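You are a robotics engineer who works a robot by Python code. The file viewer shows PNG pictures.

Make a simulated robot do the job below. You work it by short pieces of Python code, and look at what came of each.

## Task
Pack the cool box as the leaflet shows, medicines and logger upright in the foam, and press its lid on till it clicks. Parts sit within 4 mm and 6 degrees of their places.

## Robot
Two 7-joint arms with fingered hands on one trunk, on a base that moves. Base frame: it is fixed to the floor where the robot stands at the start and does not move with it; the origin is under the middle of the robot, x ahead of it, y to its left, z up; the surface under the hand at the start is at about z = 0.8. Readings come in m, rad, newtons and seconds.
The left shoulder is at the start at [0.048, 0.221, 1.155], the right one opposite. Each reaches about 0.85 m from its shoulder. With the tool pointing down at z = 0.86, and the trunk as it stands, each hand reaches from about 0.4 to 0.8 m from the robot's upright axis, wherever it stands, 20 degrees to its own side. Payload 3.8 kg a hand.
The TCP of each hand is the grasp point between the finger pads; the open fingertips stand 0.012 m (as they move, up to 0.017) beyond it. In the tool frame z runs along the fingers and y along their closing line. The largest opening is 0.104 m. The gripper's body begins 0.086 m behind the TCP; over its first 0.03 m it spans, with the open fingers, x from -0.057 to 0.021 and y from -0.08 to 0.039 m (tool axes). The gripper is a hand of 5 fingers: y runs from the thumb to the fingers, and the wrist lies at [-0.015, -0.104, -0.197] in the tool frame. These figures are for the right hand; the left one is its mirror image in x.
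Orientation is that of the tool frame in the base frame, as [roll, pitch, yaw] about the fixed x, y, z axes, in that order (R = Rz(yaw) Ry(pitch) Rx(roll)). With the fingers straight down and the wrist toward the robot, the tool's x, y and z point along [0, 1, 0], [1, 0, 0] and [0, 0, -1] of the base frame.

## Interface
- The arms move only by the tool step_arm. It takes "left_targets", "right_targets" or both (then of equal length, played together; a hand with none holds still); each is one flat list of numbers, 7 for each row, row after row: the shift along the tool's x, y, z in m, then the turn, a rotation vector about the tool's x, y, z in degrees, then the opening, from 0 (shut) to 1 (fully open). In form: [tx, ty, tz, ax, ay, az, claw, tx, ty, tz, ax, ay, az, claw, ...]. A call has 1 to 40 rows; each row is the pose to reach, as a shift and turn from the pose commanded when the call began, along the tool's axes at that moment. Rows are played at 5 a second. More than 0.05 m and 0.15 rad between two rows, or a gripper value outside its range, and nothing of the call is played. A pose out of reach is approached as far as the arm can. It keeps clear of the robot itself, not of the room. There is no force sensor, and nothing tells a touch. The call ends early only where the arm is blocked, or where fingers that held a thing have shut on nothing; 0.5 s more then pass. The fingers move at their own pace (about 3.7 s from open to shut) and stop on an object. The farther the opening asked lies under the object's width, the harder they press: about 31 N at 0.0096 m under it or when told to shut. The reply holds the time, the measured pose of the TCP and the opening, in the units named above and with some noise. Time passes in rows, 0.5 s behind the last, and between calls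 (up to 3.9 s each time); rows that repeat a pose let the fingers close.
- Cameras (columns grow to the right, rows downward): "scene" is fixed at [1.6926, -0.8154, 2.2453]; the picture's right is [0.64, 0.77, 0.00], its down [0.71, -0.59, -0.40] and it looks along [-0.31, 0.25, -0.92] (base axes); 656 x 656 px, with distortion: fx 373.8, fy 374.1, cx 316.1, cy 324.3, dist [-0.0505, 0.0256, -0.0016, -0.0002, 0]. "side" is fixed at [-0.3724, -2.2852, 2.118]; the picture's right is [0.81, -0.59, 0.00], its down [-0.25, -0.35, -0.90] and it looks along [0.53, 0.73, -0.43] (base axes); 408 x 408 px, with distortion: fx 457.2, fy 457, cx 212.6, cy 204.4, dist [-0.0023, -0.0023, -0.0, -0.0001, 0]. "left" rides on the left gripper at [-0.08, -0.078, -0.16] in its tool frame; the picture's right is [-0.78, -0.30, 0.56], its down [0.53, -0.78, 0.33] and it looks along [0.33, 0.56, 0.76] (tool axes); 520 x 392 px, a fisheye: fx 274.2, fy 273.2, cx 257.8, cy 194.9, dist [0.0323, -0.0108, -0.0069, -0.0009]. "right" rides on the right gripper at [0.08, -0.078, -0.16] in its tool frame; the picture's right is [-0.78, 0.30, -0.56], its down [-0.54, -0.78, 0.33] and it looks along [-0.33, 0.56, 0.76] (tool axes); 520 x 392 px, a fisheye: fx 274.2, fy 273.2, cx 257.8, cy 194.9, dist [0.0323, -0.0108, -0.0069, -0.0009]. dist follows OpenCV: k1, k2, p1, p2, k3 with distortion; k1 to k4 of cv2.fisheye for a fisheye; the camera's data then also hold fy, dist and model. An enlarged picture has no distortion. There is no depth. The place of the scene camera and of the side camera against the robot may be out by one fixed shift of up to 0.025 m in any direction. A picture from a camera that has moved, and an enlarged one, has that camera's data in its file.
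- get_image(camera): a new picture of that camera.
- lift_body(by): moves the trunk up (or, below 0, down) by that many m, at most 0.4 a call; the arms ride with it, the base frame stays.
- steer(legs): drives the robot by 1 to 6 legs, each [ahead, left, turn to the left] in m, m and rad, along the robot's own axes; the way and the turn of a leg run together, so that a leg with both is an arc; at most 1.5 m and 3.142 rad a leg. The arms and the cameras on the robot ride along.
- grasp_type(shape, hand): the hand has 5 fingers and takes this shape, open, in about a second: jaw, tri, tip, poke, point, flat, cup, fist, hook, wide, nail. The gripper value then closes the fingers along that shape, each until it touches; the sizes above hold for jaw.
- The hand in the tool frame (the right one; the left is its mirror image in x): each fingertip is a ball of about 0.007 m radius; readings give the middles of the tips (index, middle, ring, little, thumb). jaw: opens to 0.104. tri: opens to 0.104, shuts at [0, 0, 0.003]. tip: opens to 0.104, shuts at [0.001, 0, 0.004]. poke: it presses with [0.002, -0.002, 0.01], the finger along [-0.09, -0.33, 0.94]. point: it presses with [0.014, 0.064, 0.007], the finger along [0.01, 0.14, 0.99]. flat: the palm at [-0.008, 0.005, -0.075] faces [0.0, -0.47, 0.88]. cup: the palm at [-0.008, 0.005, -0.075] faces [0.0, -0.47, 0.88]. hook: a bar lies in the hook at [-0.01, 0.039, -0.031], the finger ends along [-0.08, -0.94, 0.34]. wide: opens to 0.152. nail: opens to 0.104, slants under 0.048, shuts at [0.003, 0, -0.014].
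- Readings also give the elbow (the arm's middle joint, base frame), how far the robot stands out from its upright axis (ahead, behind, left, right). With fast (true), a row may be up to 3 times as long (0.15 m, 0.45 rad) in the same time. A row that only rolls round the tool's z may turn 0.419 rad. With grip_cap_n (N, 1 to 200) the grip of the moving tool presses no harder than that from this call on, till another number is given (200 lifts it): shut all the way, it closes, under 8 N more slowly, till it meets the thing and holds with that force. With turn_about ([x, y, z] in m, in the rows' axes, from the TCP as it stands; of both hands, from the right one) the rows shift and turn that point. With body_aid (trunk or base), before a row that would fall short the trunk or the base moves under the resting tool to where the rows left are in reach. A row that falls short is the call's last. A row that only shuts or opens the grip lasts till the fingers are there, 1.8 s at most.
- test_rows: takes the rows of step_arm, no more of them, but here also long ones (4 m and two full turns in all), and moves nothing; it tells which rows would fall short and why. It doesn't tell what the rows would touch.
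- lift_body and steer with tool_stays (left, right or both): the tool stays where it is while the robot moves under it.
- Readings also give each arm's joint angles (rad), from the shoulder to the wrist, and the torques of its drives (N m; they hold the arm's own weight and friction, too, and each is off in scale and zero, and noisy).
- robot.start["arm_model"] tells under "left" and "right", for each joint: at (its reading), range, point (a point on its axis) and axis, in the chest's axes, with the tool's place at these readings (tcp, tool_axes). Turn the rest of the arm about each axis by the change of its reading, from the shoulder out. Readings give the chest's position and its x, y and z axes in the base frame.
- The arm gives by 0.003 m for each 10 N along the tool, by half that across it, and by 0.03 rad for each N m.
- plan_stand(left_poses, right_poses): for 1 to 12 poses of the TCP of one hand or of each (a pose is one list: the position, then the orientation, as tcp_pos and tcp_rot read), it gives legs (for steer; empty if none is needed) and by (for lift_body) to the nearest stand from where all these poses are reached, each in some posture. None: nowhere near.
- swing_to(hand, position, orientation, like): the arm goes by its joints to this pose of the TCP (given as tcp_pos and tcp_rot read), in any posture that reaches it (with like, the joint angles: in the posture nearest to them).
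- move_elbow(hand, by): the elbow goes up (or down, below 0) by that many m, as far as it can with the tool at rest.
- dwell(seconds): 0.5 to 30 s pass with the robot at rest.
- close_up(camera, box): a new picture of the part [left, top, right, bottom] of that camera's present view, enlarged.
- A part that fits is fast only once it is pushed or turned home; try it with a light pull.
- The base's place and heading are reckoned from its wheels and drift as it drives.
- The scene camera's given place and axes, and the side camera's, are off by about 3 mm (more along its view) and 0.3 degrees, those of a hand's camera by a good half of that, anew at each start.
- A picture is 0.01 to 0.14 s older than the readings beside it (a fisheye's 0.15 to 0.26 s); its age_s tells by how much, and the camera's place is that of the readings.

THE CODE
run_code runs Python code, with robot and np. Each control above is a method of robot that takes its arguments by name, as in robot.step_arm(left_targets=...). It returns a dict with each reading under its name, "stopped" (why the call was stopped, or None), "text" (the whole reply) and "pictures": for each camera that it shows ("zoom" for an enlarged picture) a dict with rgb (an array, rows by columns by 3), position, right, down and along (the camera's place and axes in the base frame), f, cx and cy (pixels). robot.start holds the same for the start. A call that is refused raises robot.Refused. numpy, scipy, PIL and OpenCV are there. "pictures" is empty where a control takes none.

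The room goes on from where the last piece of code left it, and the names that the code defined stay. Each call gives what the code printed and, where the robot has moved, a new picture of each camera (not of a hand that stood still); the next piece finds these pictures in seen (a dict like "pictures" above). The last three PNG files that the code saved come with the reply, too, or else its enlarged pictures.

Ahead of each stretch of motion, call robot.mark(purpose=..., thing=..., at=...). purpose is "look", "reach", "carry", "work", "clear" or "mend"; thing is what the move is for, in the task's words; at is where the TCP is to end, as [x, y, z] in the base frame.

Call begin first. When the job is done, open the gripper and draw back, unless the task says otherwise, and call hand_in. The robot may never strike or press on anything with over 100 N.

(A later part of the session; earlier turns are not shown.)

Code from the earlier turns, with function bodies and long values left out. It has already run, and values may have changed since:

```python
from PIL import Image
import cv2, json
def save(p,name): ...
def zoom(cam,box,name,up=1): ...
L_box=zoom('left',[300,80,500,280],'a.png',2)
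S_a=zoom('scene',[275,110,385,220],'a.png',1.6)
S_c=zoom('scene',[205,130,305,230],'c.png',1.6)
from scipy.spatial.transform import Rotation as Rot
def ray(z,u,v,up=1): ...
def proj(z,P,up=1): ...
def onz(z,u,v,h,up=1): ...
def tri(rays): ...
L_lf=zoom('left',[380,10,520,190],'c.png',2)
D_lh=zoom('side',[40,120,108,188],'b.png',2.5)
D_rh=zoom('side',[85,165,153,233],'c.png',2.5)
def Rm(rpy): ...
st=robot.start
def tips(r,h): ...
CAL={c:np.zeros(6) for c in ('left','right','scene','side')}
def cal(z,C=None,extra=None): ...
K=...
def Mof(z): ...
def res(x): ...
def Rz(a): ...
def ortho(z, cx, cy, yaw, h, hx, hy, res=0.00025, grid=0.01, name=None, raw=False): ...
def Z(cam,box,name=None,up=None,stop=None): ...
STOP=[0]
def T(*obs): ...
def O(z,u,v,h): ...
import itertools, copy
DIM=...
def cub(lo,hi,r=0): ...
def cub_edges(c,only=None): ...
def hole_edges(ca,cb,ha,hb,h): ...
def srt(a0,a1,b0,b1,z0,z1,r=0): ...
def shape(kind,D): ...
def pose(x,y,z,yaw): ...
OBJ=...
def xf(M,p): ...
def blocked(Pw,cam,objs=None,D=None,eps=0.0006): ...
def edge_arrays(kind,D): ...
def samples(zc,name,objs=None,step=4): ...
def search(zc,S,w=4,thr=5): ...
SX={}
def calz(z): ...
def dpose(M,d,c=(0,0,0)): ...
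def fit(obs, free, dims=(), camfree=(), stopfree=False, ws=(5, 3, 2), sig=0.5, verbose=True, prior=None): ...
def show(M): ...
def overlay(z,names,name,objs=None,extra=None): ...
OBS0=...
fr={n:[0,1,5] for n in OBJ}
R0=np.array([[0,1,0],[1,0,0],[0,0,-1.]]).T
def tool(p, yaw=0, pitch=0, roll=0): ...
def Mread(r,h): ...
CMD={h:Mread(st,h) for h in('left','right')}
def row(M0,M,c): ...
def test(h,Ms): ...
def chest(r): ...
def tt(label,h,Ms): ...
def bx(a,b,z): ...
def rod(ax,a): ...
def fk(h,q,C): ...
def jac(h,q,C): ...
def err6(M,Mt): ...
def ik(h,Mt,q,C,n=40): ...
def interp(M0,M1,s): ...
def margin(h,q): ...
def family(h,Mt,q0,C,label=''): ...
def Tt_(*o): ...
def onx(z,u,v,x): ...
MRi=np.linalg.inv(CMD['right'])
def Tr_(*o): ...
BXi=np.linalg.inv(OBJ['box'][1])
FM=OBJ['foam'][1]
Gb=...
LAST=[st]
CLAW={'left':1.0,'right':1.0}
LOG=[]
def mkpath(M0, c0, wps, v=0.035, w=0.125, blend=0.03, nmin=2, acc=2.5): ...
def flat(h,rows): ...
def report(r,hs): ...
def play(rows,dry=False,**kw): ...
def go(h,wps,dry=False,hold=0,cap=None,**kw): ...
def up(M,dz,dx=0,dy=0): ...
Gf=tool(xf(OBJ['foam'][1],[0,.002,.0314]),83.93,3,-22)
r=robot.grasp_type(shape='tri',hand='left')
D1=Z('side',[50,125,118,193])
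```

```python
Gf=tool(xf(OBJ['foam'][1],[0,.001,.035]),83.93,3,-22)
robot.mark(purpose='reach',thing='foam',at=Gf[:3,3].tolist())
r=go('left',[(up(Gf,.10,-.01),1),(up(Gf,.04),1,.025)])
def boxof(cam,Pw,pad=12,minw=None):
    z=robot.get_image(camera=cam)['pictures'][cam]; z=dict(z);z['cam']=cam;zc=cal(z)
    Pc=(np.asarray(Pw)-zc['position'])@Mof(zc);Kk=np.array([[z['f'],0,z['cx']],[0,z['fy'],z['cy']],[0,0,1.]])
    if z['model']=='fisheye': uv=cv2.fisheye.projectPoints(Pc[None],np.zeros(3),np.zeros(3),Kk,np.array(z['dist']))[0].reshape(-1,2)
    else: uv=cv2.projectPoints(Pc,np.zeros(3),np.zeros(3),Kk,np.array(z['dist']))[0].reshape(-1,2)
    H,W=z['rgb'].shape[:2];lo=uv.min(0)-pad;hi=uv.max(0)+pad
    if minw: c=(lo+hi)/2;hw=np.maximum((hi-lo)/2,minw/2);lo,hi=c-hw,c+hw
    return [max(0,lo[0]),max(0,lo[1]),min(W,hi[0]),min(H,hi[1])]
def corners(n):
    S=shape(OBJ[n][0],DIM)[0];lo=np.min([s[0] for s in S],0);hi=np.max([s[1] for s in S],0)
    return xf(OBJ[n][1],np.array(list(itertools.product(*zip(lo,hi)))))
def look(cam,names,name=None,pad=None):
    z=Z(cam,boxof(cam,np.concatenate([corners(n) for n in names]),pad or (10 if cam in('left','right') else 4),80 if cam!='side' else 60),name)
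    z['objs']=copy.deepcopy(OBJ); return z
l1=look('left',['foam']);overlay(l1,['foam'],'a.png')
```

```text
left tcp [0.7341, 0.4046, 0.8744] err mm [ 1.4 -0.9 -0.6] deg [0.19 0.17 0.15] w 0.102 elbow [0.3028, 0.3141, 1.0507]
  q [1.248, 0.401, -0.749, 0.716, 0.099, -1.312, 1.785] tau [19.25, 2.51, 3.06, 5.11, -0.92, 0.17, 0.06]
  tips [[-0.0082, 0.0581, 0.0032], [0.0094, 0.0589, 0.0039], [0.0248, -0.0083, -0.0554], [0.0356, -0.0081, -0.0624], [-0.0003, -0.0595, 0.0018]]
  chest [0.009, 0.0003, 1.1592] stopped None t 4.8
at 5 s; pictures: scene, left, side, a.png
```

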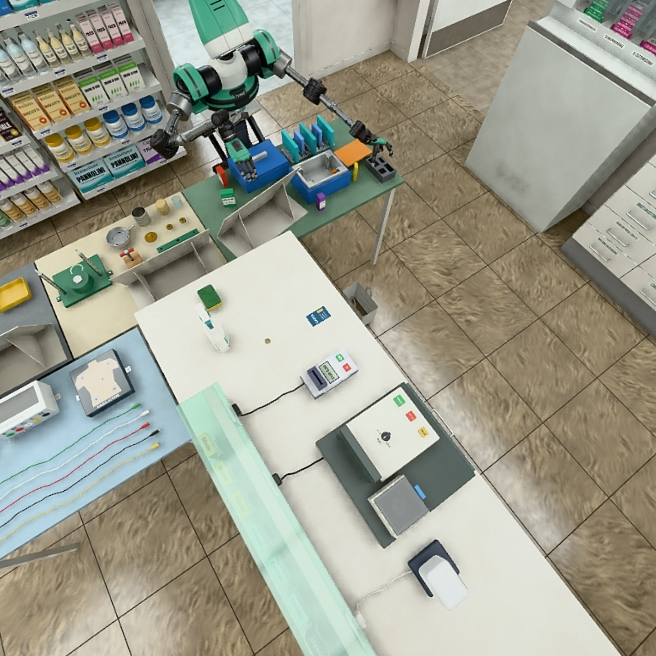

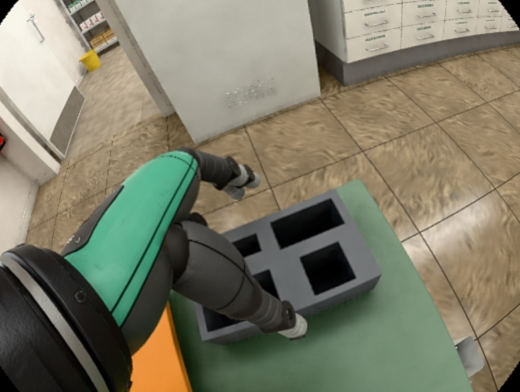

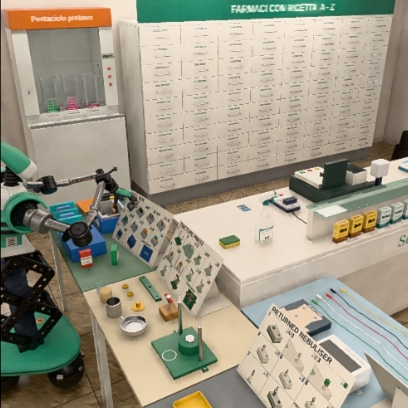

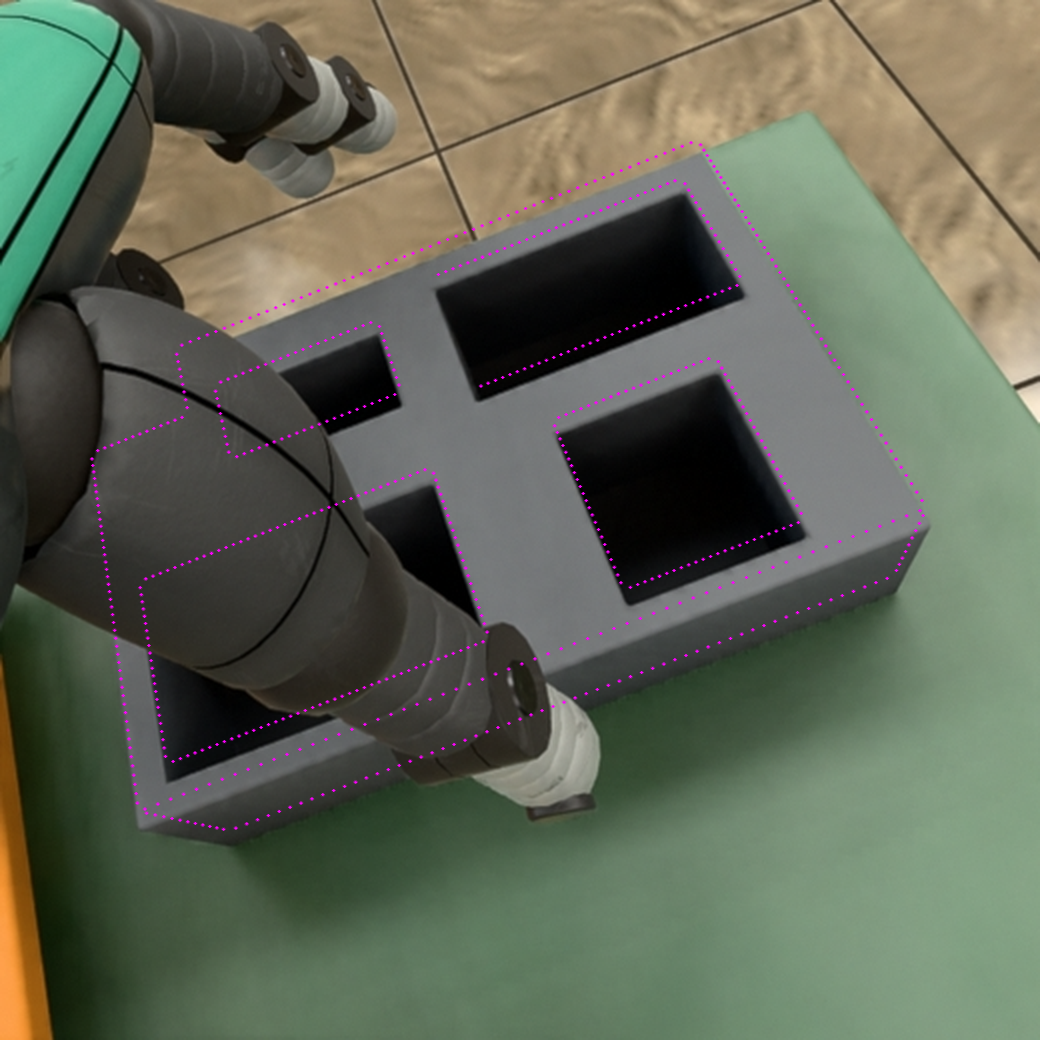

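```python
def chain(base,tip,Ls,ratio,sgn):
    base=np.array(base,float);tip=np.array(tip,float);d=tip-base;D=np.linalg.norm(d[1:])
    best=None
    for a in np.linspace(0,2.0,81):
        ang=np.array([0,a,a+a*ratio])*sgn;p=np.cumsum(np.stack([np.sin(ang),np.cos(ang)],1)*np.array(Ls)[:,None],0)
        e=abs(np.linalg.norm(p[-1])-D)
        if best is None or e<best[0]: best=(e,p)
    p=best[1];th=np.arctan2(d[1],d[2])-np.arctan2(p[-1,0],p[-1,1]);c,s_=np.cos(th),np.sin(th)
    p=np.stack([c*p[:,0]+s_*p[:,1],-s_*p[:,0]+c*p[:,1]],1);f=np.cumsum(Ls)/np.sum(Ls)
    return [base]+[base+np.r_[d[0]*f[i],p[i]] for i in range(2)]+[tip]
def hand_spheres(h,tp):
    sx=1 if h=='left' else -1; tp=np.array(tp)*[sx,1,1]; S=[]
    def seg(a,b,r0,r1):
        for t in np.linspace(0,1,max(2,int(np.linalg.norm(np.subtract(a,b))/.004))): S.append(np.r_[np.array(a)*(1-t)+np.array(b)*t,r0*(1-t)+r1*t])
    for b,t,Ls in[((-.0098,.029,-.0786),tp[0],(.046,.0253,.015)),((.011,.033,-.080),tp[1],(.050,.029,.018)),((.030,.028,-.080),tp[2],(.046,.027,.017)),((.048,.021,-.081),tp[3],(.038,.021,.013))]:
        c=chain(b,t,Ls,.9,-1);rr=[.0098,.0088,.008,.0073]
        for i in range(3): seg(c[i],c[i+1],rr[i],rr[i+1])
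    c=chain((0,-.022,-.096),tp[4],(.052,.0315,.022),1.0,1);rr=[.018,.0125,.0095,.008]
    for i in range(3): seg(c[i],c[i+1],rr[i],rr[i+1])
    seg(c[0]*.5+c[1]*.5,c[0],.0175,.0175)
    for x0,x1 in((-.008,0),(.011,.01),(.03,.02),(.045,.032)): seg((x0,.022,-.087),(x1,-.04,-.128),.014,.019)
    seg((.015,-.055,-.148),(.015,-.104,-.197),.038,.042)
    S.append(np.array([-.087,-.089,-.175,.024]))
    return np.array(S)*[sx,1,1,1]
def add_mask(z,r=None,pad=.0022):
    r=r or LAST[0];zc=calz(z);m=np.zeros(z['rgb'].shape[:2],np.uint8);u=np.linspace(0,2*np.pi,16,endpoint=False)
    for h in('left','right'):
        S=hand_spheres(h,r[h+'_fingertips']);Pw=xf(Mread(r,h),S[:,:3]);rad=S[:,3]+pad
        if h!=z['cam']:
            p=fk(h,r[h+'_joint angles'],chest(r))[1];t=np.linspace(0,1,25)[:,None]
            Pw=np.r_[Pw,p[3]*(1-t)+p[5]*t,p[1]*(1-t)+p[3]*t,p[3:4]];rad=np.r_[rad,[.033]*25,[.04]*25,.07]
        for p,ra in zip(Pw,rad):
            v=p-zc['position'];d=np.linalg.norm(v)
            if d<ra*1.25: continue
            v/=d;a=np.cross(v,zc['right']);a/=np.linalg.norm(a);b=np.cross(v,a)
            ring=zc['position']+v*np.sqrt(d*d-ra*ra)+ra*(np.cos(u)[:,None]*a+np.sin(u)[:,None]*b)
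            if ((ring-zc['position'])@zc['along']).min()<.005: continue
            cv2.fillConvexPoly(m,np.clip(proj(zc,ring),-5000,5000).astype(np.int32),1)
    z['mask']=m>0;return z
def look(cam,names,name=None,pad=None):
    z=Z(cam,boxof(cam,np.concatenate([corners(n) for n in names]),pad or (10 if cam in('left','right') else 4),80 if cam!='side' else 60),name)
    z['objs']=copy.deepcopy(OBJ); return add_mask(z)
for z,_ in OBS0: z['objs']=copy.deepcopy(OBJ); add_mask(z,st)
add_mask(l1)
sv=copy.deepcopy((OBJ,CAL,DIM))
fit([(l1,['foam'])],{'foam':[0,1,2,3,4,5]},ws=(10,5,2,2))
overlay(l1,['foam'],'a.png')
Mv=OBJ['foam'][1].copy()
print(np.linalg.inv(Mread(LAST[0],'left'))[:3,:3]@Mof(l1), xf(np.linalg.inv(Mread(LAST[0],'left')),l1['position']))
print(np.linalg.inv(Mread(st,'left'))[:3,:3]@Mof(L_box), xf(np.linalg.inv(Mread(st,'left')),L_box['position']))
print(show(fk('left',LAST[0]['left_joint angles'],chest(LAST[0]))[0]),show(Mread(LAST[0],'left')),LAST[0]['robot x, y, heading'])
OBJ['foam'][1]=sv[0]['foam'][1].copy()
s1=Z('scene',[345,115,420,190]);add_mask(s1);overlay(s1,['foam'],'b.png',extra=tips(LAST[0],'left'))
d1=Z('side',[50,150,118,218]);add_mask(d1);overlay(d1,['foam'],'c.png',extra=tips(LAST[0],'left'))
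```

```text
left2 foam: 439 0.19
foam [0.7326 0.4027 0.7993] rpy [ 0.1  -0.1  83.96] sd [0.08 0.09 0.11 0.12 0.14 0.05]
[[-0.776   0.5352  0.334 ]
 [-0.2963 -0.7766  0.5559]
 [ 0.5569  0.3324  0.7612]] [-0.0793 -0.0778 -0.1606]
[[-0.7766  0.5349  0.3329]
 [-0.2966 -0.7766  0.5557]
 [ 0.5559  0.3329  0.7617]] [-0.0803 -0.0775 -0.16  ]
[0.7342 0.4043 0.8764] rpy [176.59  21.93 172.72] [0.7341 0.4046 0.8744] rpy [176.59  21.77 172.8 ] [-0.001, 0.0037, -0.001]
at 5 s; pictures: a.png, b.png, c.png
```

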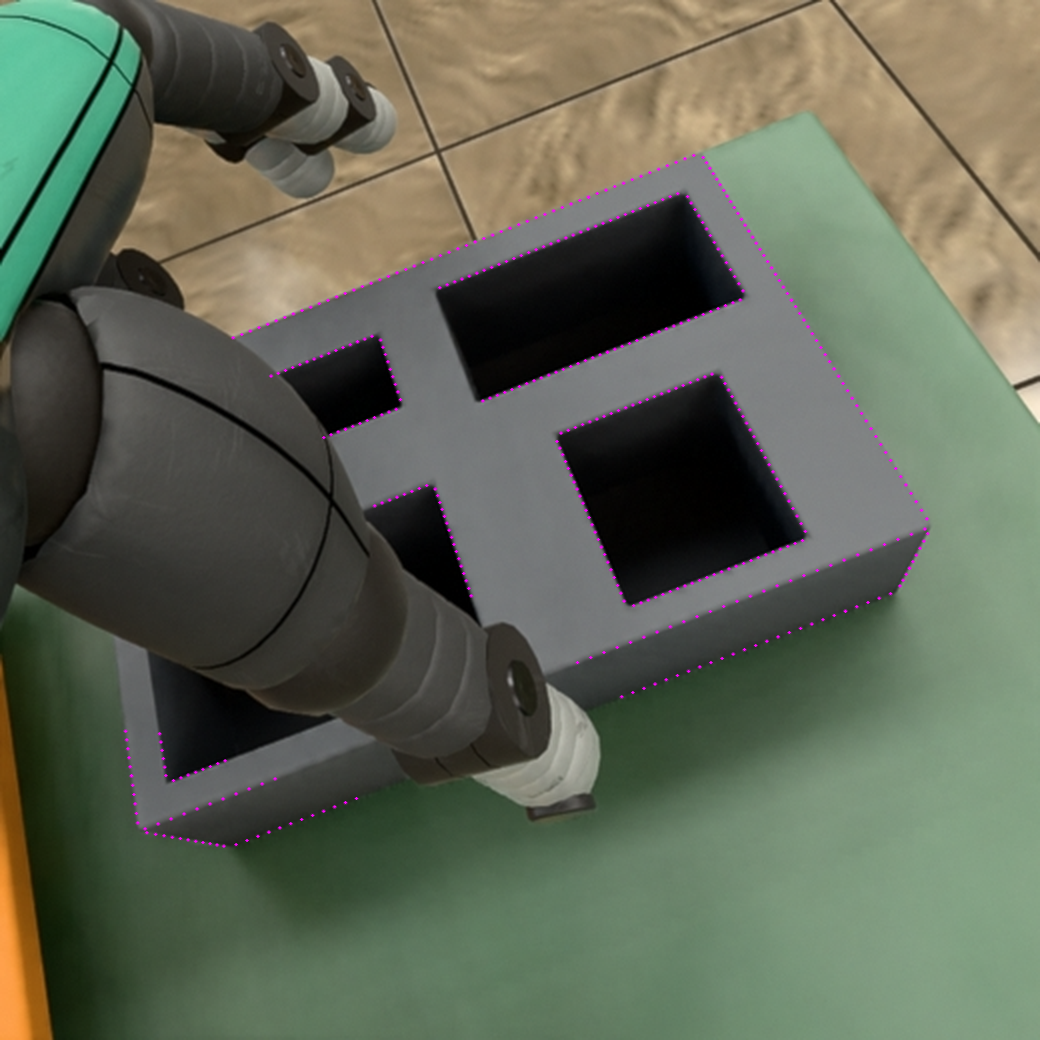

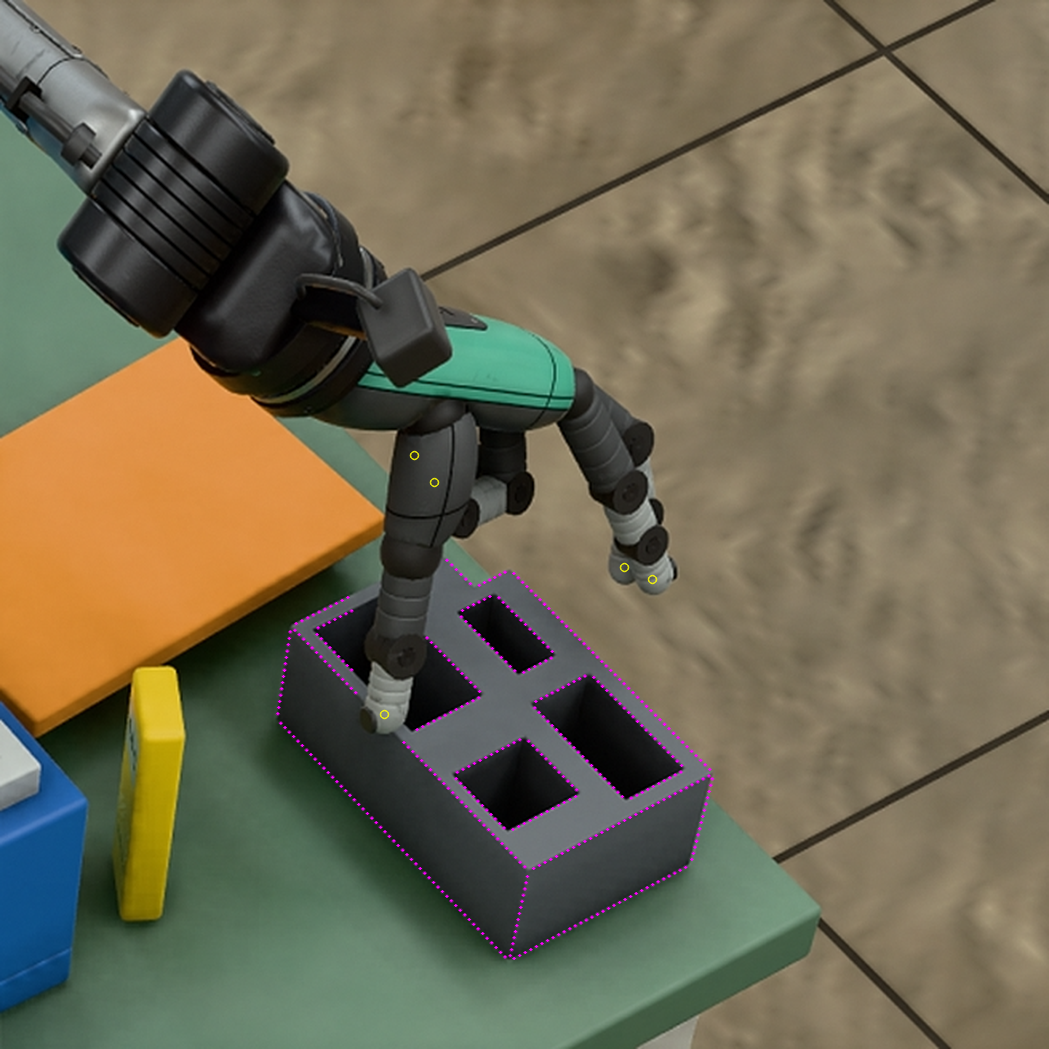

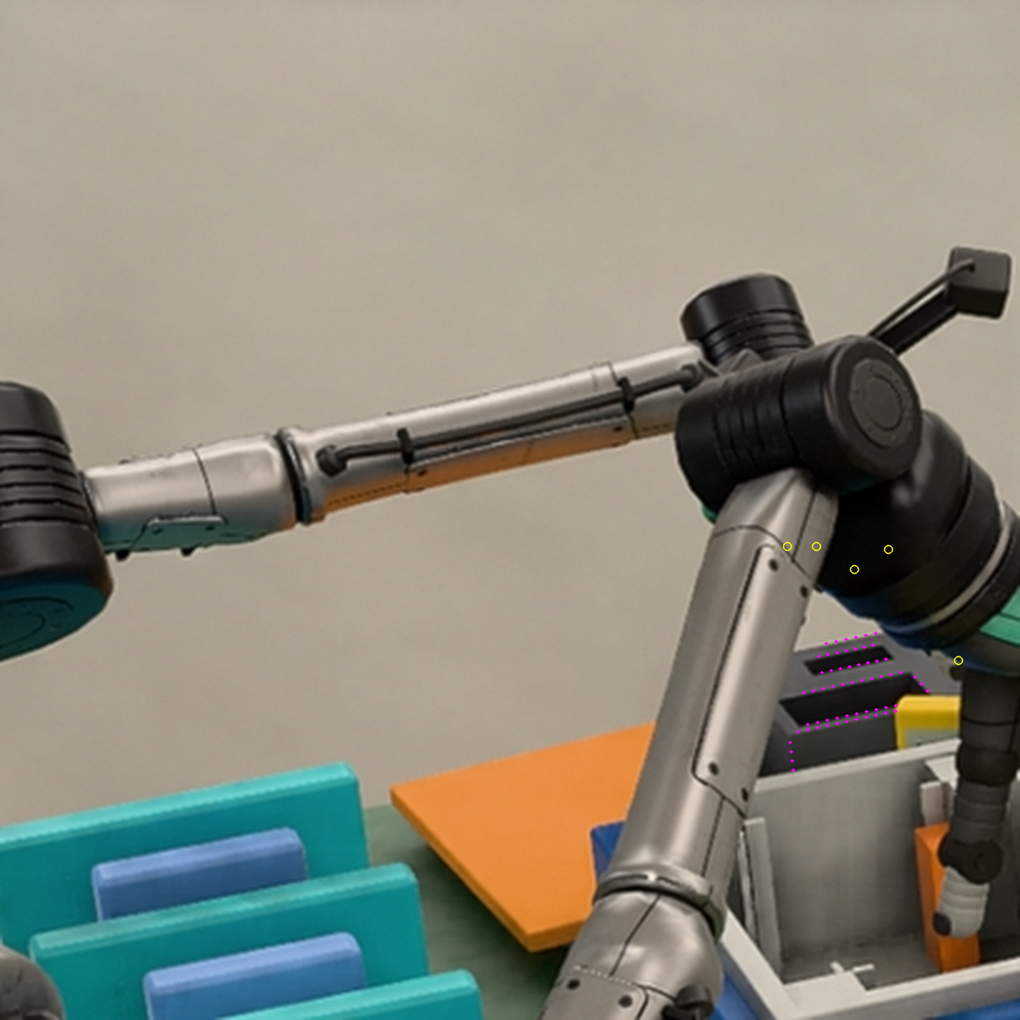

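```python
tl2=tips(LAST[0],'left')
K+=[(s1,385,715,tl2[4]),(s1,655,577,tl2[0]),(s1,625,567,tl2[1])]
OBS=list(OBS0)+[(l1,['foam'])]
# seed the mount with half of the difference, so that the edges are caught
dv=OBJ['foam'][1][:3,3]-Mv[:3,3]
SX[('left',l1['stop'])]=np.r_[Mof(l1).T@dv,0,0,0]
fit(OBS,fr,dims=[d for d in DIM if d not in('fl','key_h')],camfree=list(CAL),stopfree=True,ws=(2.5,2))
print(SX)
print([np.round(proj(cal(z),p,z['up'])[0]-[u,v],1).tolist() for z,u,v,p in K])
g=robot.get_image(camera='left');print(g['text'],g.keys(),g['pictures']['left']['position'],l1['position'],LAST[0]['pictures'].keys())
overlay(l1,['foam'],'a.png',extra=tl2)
```

```text
scene0 box: 1098 0.16 | scene0 purple: 155 0.20 | scene0 foam: 527 0.10 | scene0 logger: 117 0.13 | scene0 div: 209 0.07 | scene0 A: 190 0.35 | scene0 B: 141 0.17 | scene0 C: 176 0.31 | scene0 D: 147 0.20 | scene0 E: 183 0.45 | scene0 green: 210 0.28 | scene0 red: 186 0.13 | scene0 lid: 428 0.23 | left0 box: 855 0.12 | left0 purple: 58 0.12 | left0 foam: 269 0.12 | left0 logger: 84 0.19 | left0 div: 257 0.13 | left0 lid: 192 0.19 | left0 B: 32 0.08 | left0 C: 171 0.40 | left0 D: 182 0.21 | left0 E: 174 0.34 | left0 A: 188 0.31 | left0 B: 102 0.06 | left0 C: 207 0.32 | left0 D: 62 0.61 | right0 red: 133 0.18 | right0 lid: 218 0.30 | right0 green: 293 0.24 | right0 box: 642 0.19 | side0 box: 258 0.16 | side0 div: 39 0.05 | side0 A: 41 0.08 | side0 B: 36 0.16 | side0 C: 71 0.18 | side0 D: 42 0.39 | side0 E: 84 0.83 | side0 green: 95 0.26 | side0 red: 108 0.14 | side0 lid: 152 0.25 | left2 foam: 438 0.10
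box [0.5941 0.1089 0.8   ] rpy [ 0.    0.   -7.58] sd [0.3  0.33 0.04]
foam [0.734  0.4043 0.8   ] rpy [ 0.    0.   83.89] sd [0.35 0.35 0.06]
green [ 0.4178 -0.3243  0.8   ] rpy [  0.     0.   -30.32] sd [0.45 0.49 0.09]
red [ 0.2816 -0.2696  0.8   ] rpy [  0.     0.   -98.05] sd [0.44 0.5  0.14]
purple [0.7238 0.0076 0.8   ] rpy [ 0.    0.   -8.41] sd [0.35 0.38 0.28]
logger [0.6859 0.2696 0.8   ] rpy [ 0.    0.   53.79] sd [0.32 0.33 0.4 ]
A [0.3415 0.1189 0.8052] rpy [  0.     0.   -98.55] sd [0.34 0.37 0.23 0.08]
B [0.3496 0.1723 0.8053] rpy [  0.    0.  -98.5] sd [0.33 0.36 0.24 0.13]
C [0.3575 0.2256 0.8051] rpy [  0.     0.   -98.58] sd [0.33 0.35 0.23 0.07]
D [0.3655 0.2789 0.8053] rpy [  0.     0.   -98.48] sd [0.33 0.36 0.26 0.16]
E [0.3734 0.3322 0.8051] rpy [  0.     0.   -98.64] sd [0.34 0.36 0.25 0.1 ]
div [0.562  0.3642 0.8208] rpy [ 0.    0.   -2.09] sd [0.33 0.36 0.37 0.1 ]
lid [ 0.3358 -0.0841  0.8   ] rpy [ 0.    0.   -4.76] sd [0.37 0.42 0.06]
{'bo_a': np.float64(94.51), 'bo_b': np.float64(124.41), 'bo_h': np.float64(87.2), 'co_a': np.float64(81.21), 'co_b': np.float64(111.13), 'co_h': np.float64(99.09), 'in_a': np.float64(70.15), 'in_b': np.float64(100.19), 'po_a': np.float64(42.06), 'po_b': np.float64(76.08), 'po_h': np.float64(97.38), 'ra0': np.float64(44.58), 'ra1': np.float64(47.97), 'rb0': np.float64(74.56), 'rb1': np.float64(77.9), 'f_a': np.float64(43.37), 'f_b': np.float64(73.18), 'f_h': np.float64(44.46), 'g_a': np.float64(15.89), 'g_b': np.float64(29.82), 'g_h': np.float64(91.14), 'r_a': np.float64(12.84), 'r_b': np.float64(27.84), 'r_h': np.float64(91.23), 'p_a': np.float64(15.84), 'p_b': np.float64(15.71), 'p_h': np.float64(87.39), 'y_a': np.float64(7.98), 'y_b': np.float64(17.87), 'y_h': np.float64(89.91), 'k_t': np.float64(10.04), 'k_l':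 np.float64(74.97), 'k_s': np.float64(40.99), 'k_h': np.float64(99.39), 'd_a': np.float64(62.09), 'd_b': np.float64(87.96), 'd_h': np.float64(8.17), 'l_a': np.float64(94.72), 'l_b': np.float64(124.58), 'l_h': np.float64(80.86), 'h_a': np.float64(9.79), 'h_b': np.float64(54.71), 'h_h': np.float64(22.53), 'green0': np.float64(-21.03), 'green1': np.float64(36.06), 'green2': np.float64(16.76), 'green3': np.float64(30.88), 'purple0': np.float64(-21.15), 'purple1': np.float64(-36.93), 'purple2': np.float64(16.89), 'purple3': np.float64(16.84), 'red0': np.float64(21.84), 'red1': np.float64(-36.94), 'red2': np.float64(13.91), 'red3': np.float64(28.85), 'logger0': np.float64(22.0), 'logger1': np.float64(25.03), 'logger2': np.float64(8.89), 'logger3': np.float64(18.87), 'k_r': np.float64(4.12), 'y_r': np.float64(3.02)}
left [-0.0006 -0.0008  0.0012  0.001   0.001  -0.0003]
right [-0.0012  0.0003 -0.0025 -0.0016 -0.0017  0.0001]
scene [-0.0059 -0.009  -0.0145  0.0021 -0.0004 -0.001 ]
side [-0.0036 -0.007  -0.0066  0.      0.0005 -0.0032]
{('left', 2): array([-0.0001, -0.0005,  0.0002,  0.0005, -0.    , -0.0001]), ('right', 0): array([-0.    ,  0.    , -0.    , -0.0002, -0.0002,  0.    ]), ('left', 0): array([ 0.0001,  0.0005, -0.0002, -0.0004,  0.0001,  0.    ])}
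[[3.7, -0.7], [1.2, -3.0], [-0.9, -1.8], [-1.4, 0.9], [-0.3, -2.9], [-0.1, -1.2], [-0.6, 0.7], [-0.6, -5.2], [3.1, -2.0], [-2.6, -4.4], [0.7, -2.5], [-0.7, 0.4], [1.3, -1.6]]
taken dict_keys(['stopped', 'text', 'taken', 'pictures']) [0.7389 0.3161 1.0484] [0.7389 0.3161 1.0484] dict_keys([])
at 5 s; pictures: a.png
```

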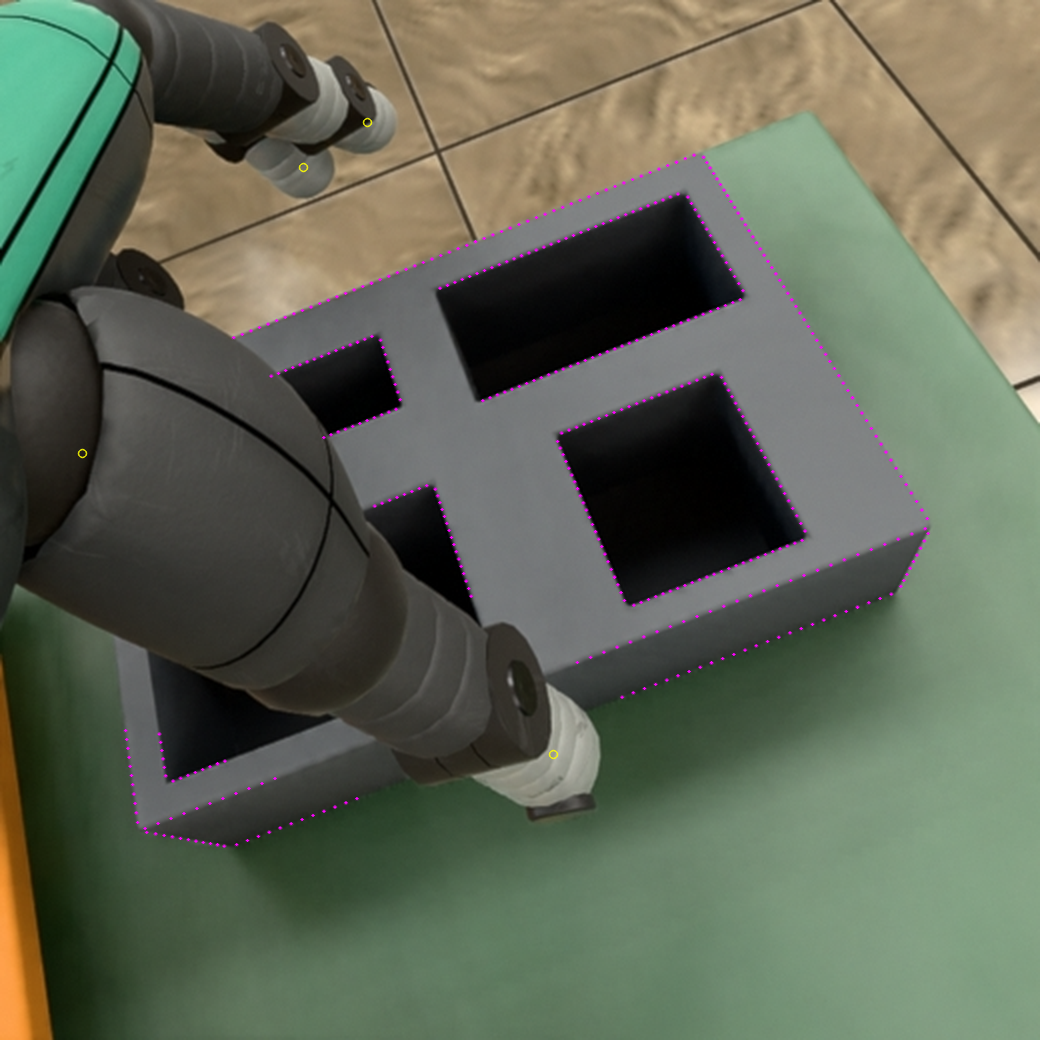

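```python
Gf=tool(xf(OBJ['foam'][1],[0.0008,.002,.0352]),83.9,3,-22)
rows=mkpath(CMD['left'],1,[(Gf,1,.02)],acc=1.5)+[(Gf,1),(Gf,0)]
r=play({'left':rows},grip_cap_n=14)
l2=look('left',['foam']);s2=look('scene',['foam'])
F0=OBJ['foam'][1].copy()
fit([(l2,['foam']),(s2,['foam'])],{'foam':[0,1,2,3,4,5]},stopfree=True,ws=(8,4,2));print(SX[('left',STOP[0])])
overlay(l2,['foam'],'a.png',extra=tips(r,'left'));overlay(s2,['foam'],'b.png',extra=tips(r,'left'))
print(xf(np.linalg.inv(OBJ['foam'][1]),tips(r,'left')))
```

```text
left tcp [0.7325, 0.4046, 0.8347] err mm [ 0.4 -0.7 -0.5] deg [0.19 0.17 0.18] w 0.0816 elbow [0.3052, 0.3024, 1.0404]
  q [1.222, 0.361, -0.756, 0.616, 0.072, -1.22, 1.826] tau [19.72, 1.73, 2.66, 4.86, -0.92, 0.24, 0.03]
  tips [[-0.0092, 0.0474, 0.0039], [0.0088, 0.0484, 0.0039], [0.0249, -0.0069, -0.0611], [0.0363, -0.0064, -0.0671], [-0.0004, -0.0493, 0.0032]]
  chest [0.009, 0.0004, 1.1592] stopped None t 7.7
left3 foam: 395 0.10 | scene3 foam: 363 0.10
foam [0.7341 0.4047 0.8006] rpy [ 0.05 -0.45 83.07] sd [0.21 0.25 0.28 0.09 0.07 0.06]
[-0.0007  0.0003 -0.0004 -0.0006 -0.0006 -0.0003]
[[ 0.0475 -0.0075  0.0362]
 [ 0.0485  0.0092  0.0295]
 [-0.01    0.0473  0.0812]
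 [-0.0098  0.0601  0.0825]
 [-0.0491 -0.0008  0.029 ]]
at 8 s; pictures: scene, left, side, a.png, b.png
```

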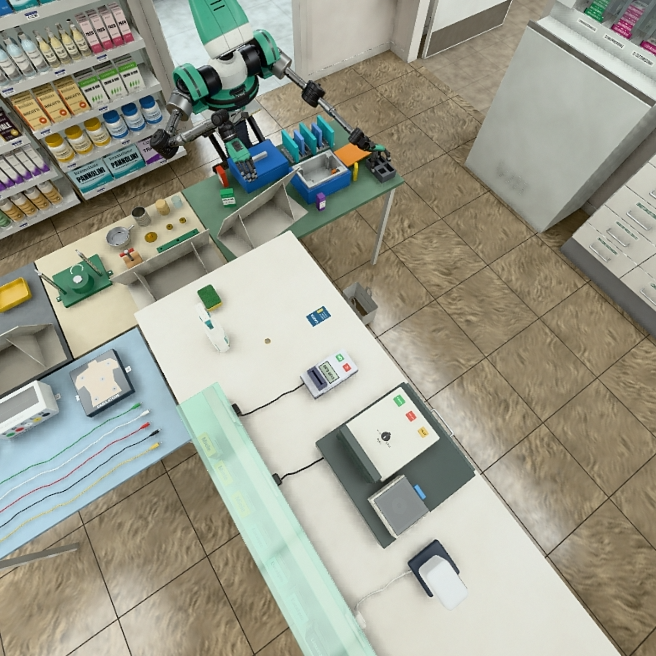

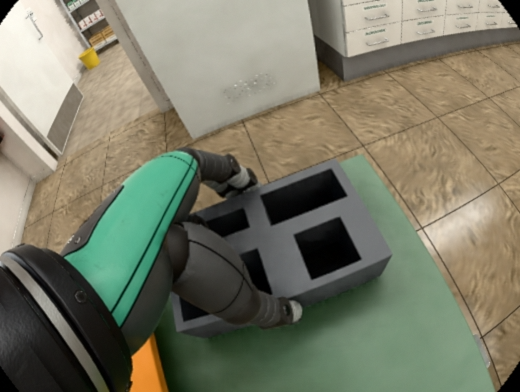

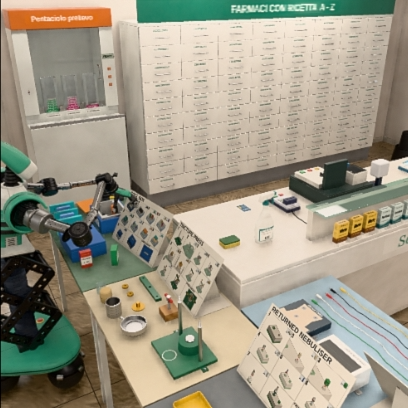

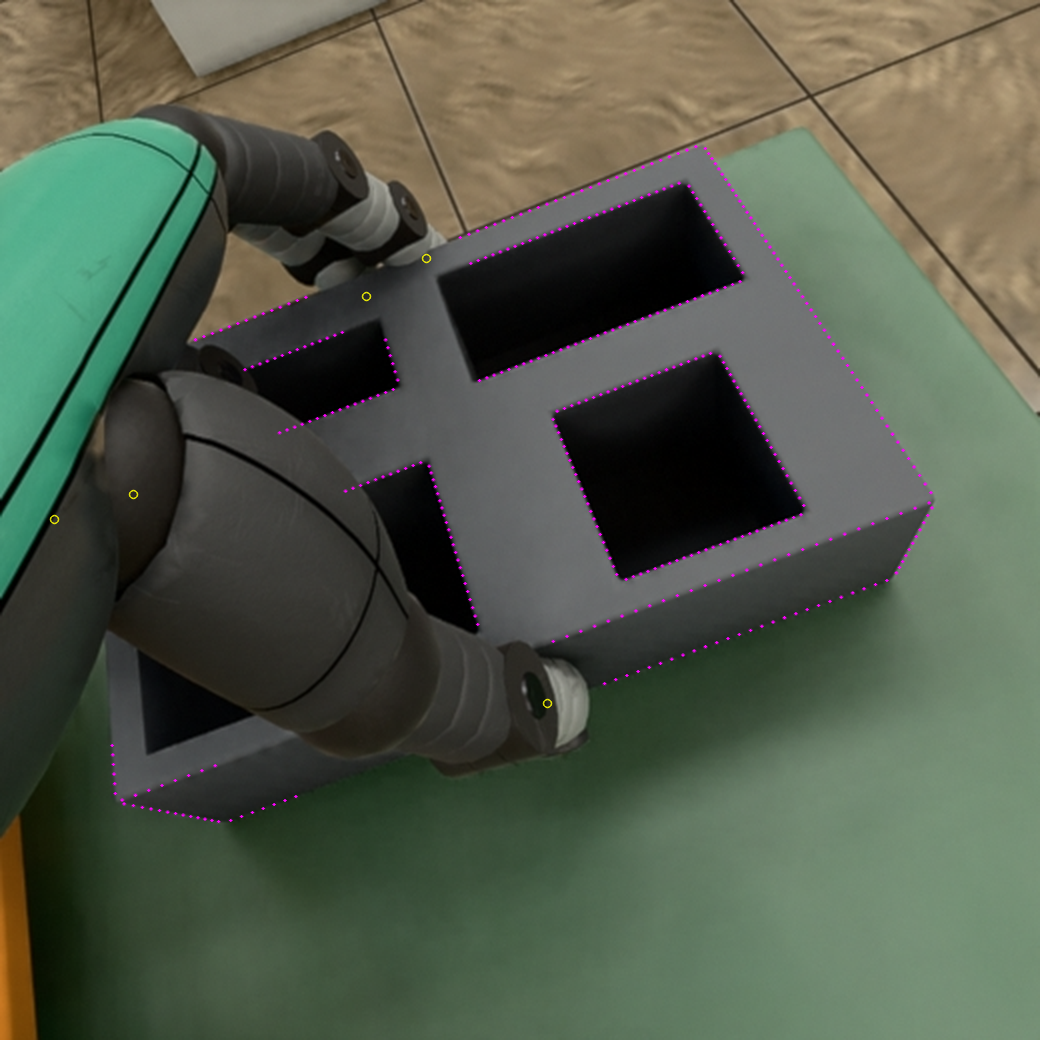

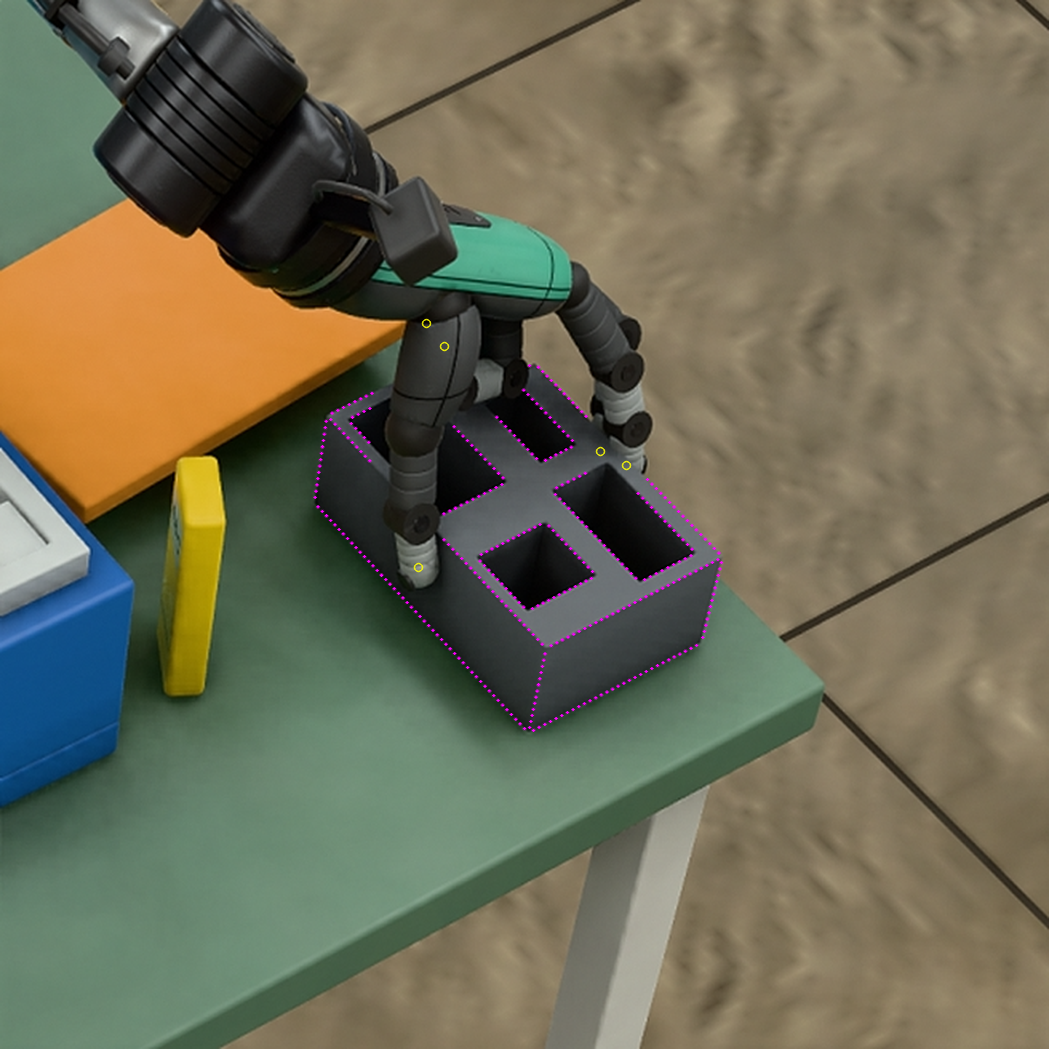

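```python
inv=np.linalg.inv
def inbox(a,b,z,yaw=0): return OBJ['box'][1]@pose(a,b,z-.8,yaw)
def carry(h,n,wps,dry=False,**kw):
    G=inv(OBJ[n][1])@CMD[h]
    r=go(h,[(a[0]@G,CLAW[h])+tuple(a[1:]) for a in wps],dry=dry,**kw)
    if not dry: OBJ[n][1]=CMD[h]@inv(G)
    return r
ALL6=[0,1,2,3,4,5]
def rel(n,ref='box'):
    M=inv(OBJ[ref][1])@OBJ[n][1];return f"{n} in {ref}: mm {np.round(M[:3,3]*1000,2)} rpy {np.round(Rot.from_matrix(M[:3,:3]).as_euler('xyz',degrees=True),2)}"
def measure(h,n,refs=('box',),cams=None,ws=(8,4,2,2),pics=True,dof=ALL6):
    obs=[]
    for c in cams or (h,'scene','side'):
        z=look(c,[n]+(list(refs[:1]) if c!=h else []));obs.append((z,[n]+list(refs)))
        if c==h and refs: obs.append((look(c,[n]+list(refs[:1])),list(refs)))
    fit(obs,{n:dof},stopfree=True,ws=ws)
    print('stop corr',SX.get((h,STOP[0])));
    for q in refs: print(rel(n,q))
    if pics:
        for (z,ns),f in zip([o for o in obs if n in o[1]],'abc'): overlay(z,ns,f+'.png')
    return obs
OBS.append((l2,[]))
F=OBJ['foam'][1].copy()
robot.mark(purpose='carry',thing='foam',at=bx(0,.002,.855).tolist())
tgt=inbox(0,0,.905)
r=carry('left','foam',[(up(F,.03),.02),(up(F,.145,-.015,-.005),),(up(tgt,.04),),(tgt,.02)],hold=1)
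o=measure('left','foam')
```

```text
left tcp [0.5965, 0.1092, 0.9383] err mm [ 1.4 -1.7 -1.3] deg [-0.15  0.04  0.22] w 0.0816 elbow [0.2389, 0.3919, 1.007]
  q [0.948, 0.679, -0.698, 1.73, 0.927, -1.171, 0.7] tau [14.7, 2.76, 6.71, 4.11, -0.25, 0.91, 0.04]
  tips [[-0.009, 0.0474, 0.0044], [0.0088, 0.0484, 0.0039], [0.0248, -0.0039, -0.0656], [0.0368, -0.0056, -0.0711], [-0.0018, -0.0486, 0.0034]]
  chest [0.009, -0.0016, 1.1605] stopped None t 12.5
left4 foam: 424 0.23 | left4 box: 463 0.45 | left4 box: 511 0.24 | scene4 foam: 370 0.27 | scene4 box: 858 0.18 | side4 foam: 140 0.43 | side4 box: 344 0.30
foam [0.594  0.1089 0.9049] rpy [-0.79  0.48 -7.28] sd [0.06 0.06 0.06 0.06 0.08 0.04]
stop corr [-0.0006  0.0006 -0.001   0.0002  0.0006  0.0004]
foam in box: mm [ -0.1    0.03 104.93] rpy [-0.79  0.48  0.29]
at 13 s; pictures: scene, left, side, a.png, b.png, c.png
```

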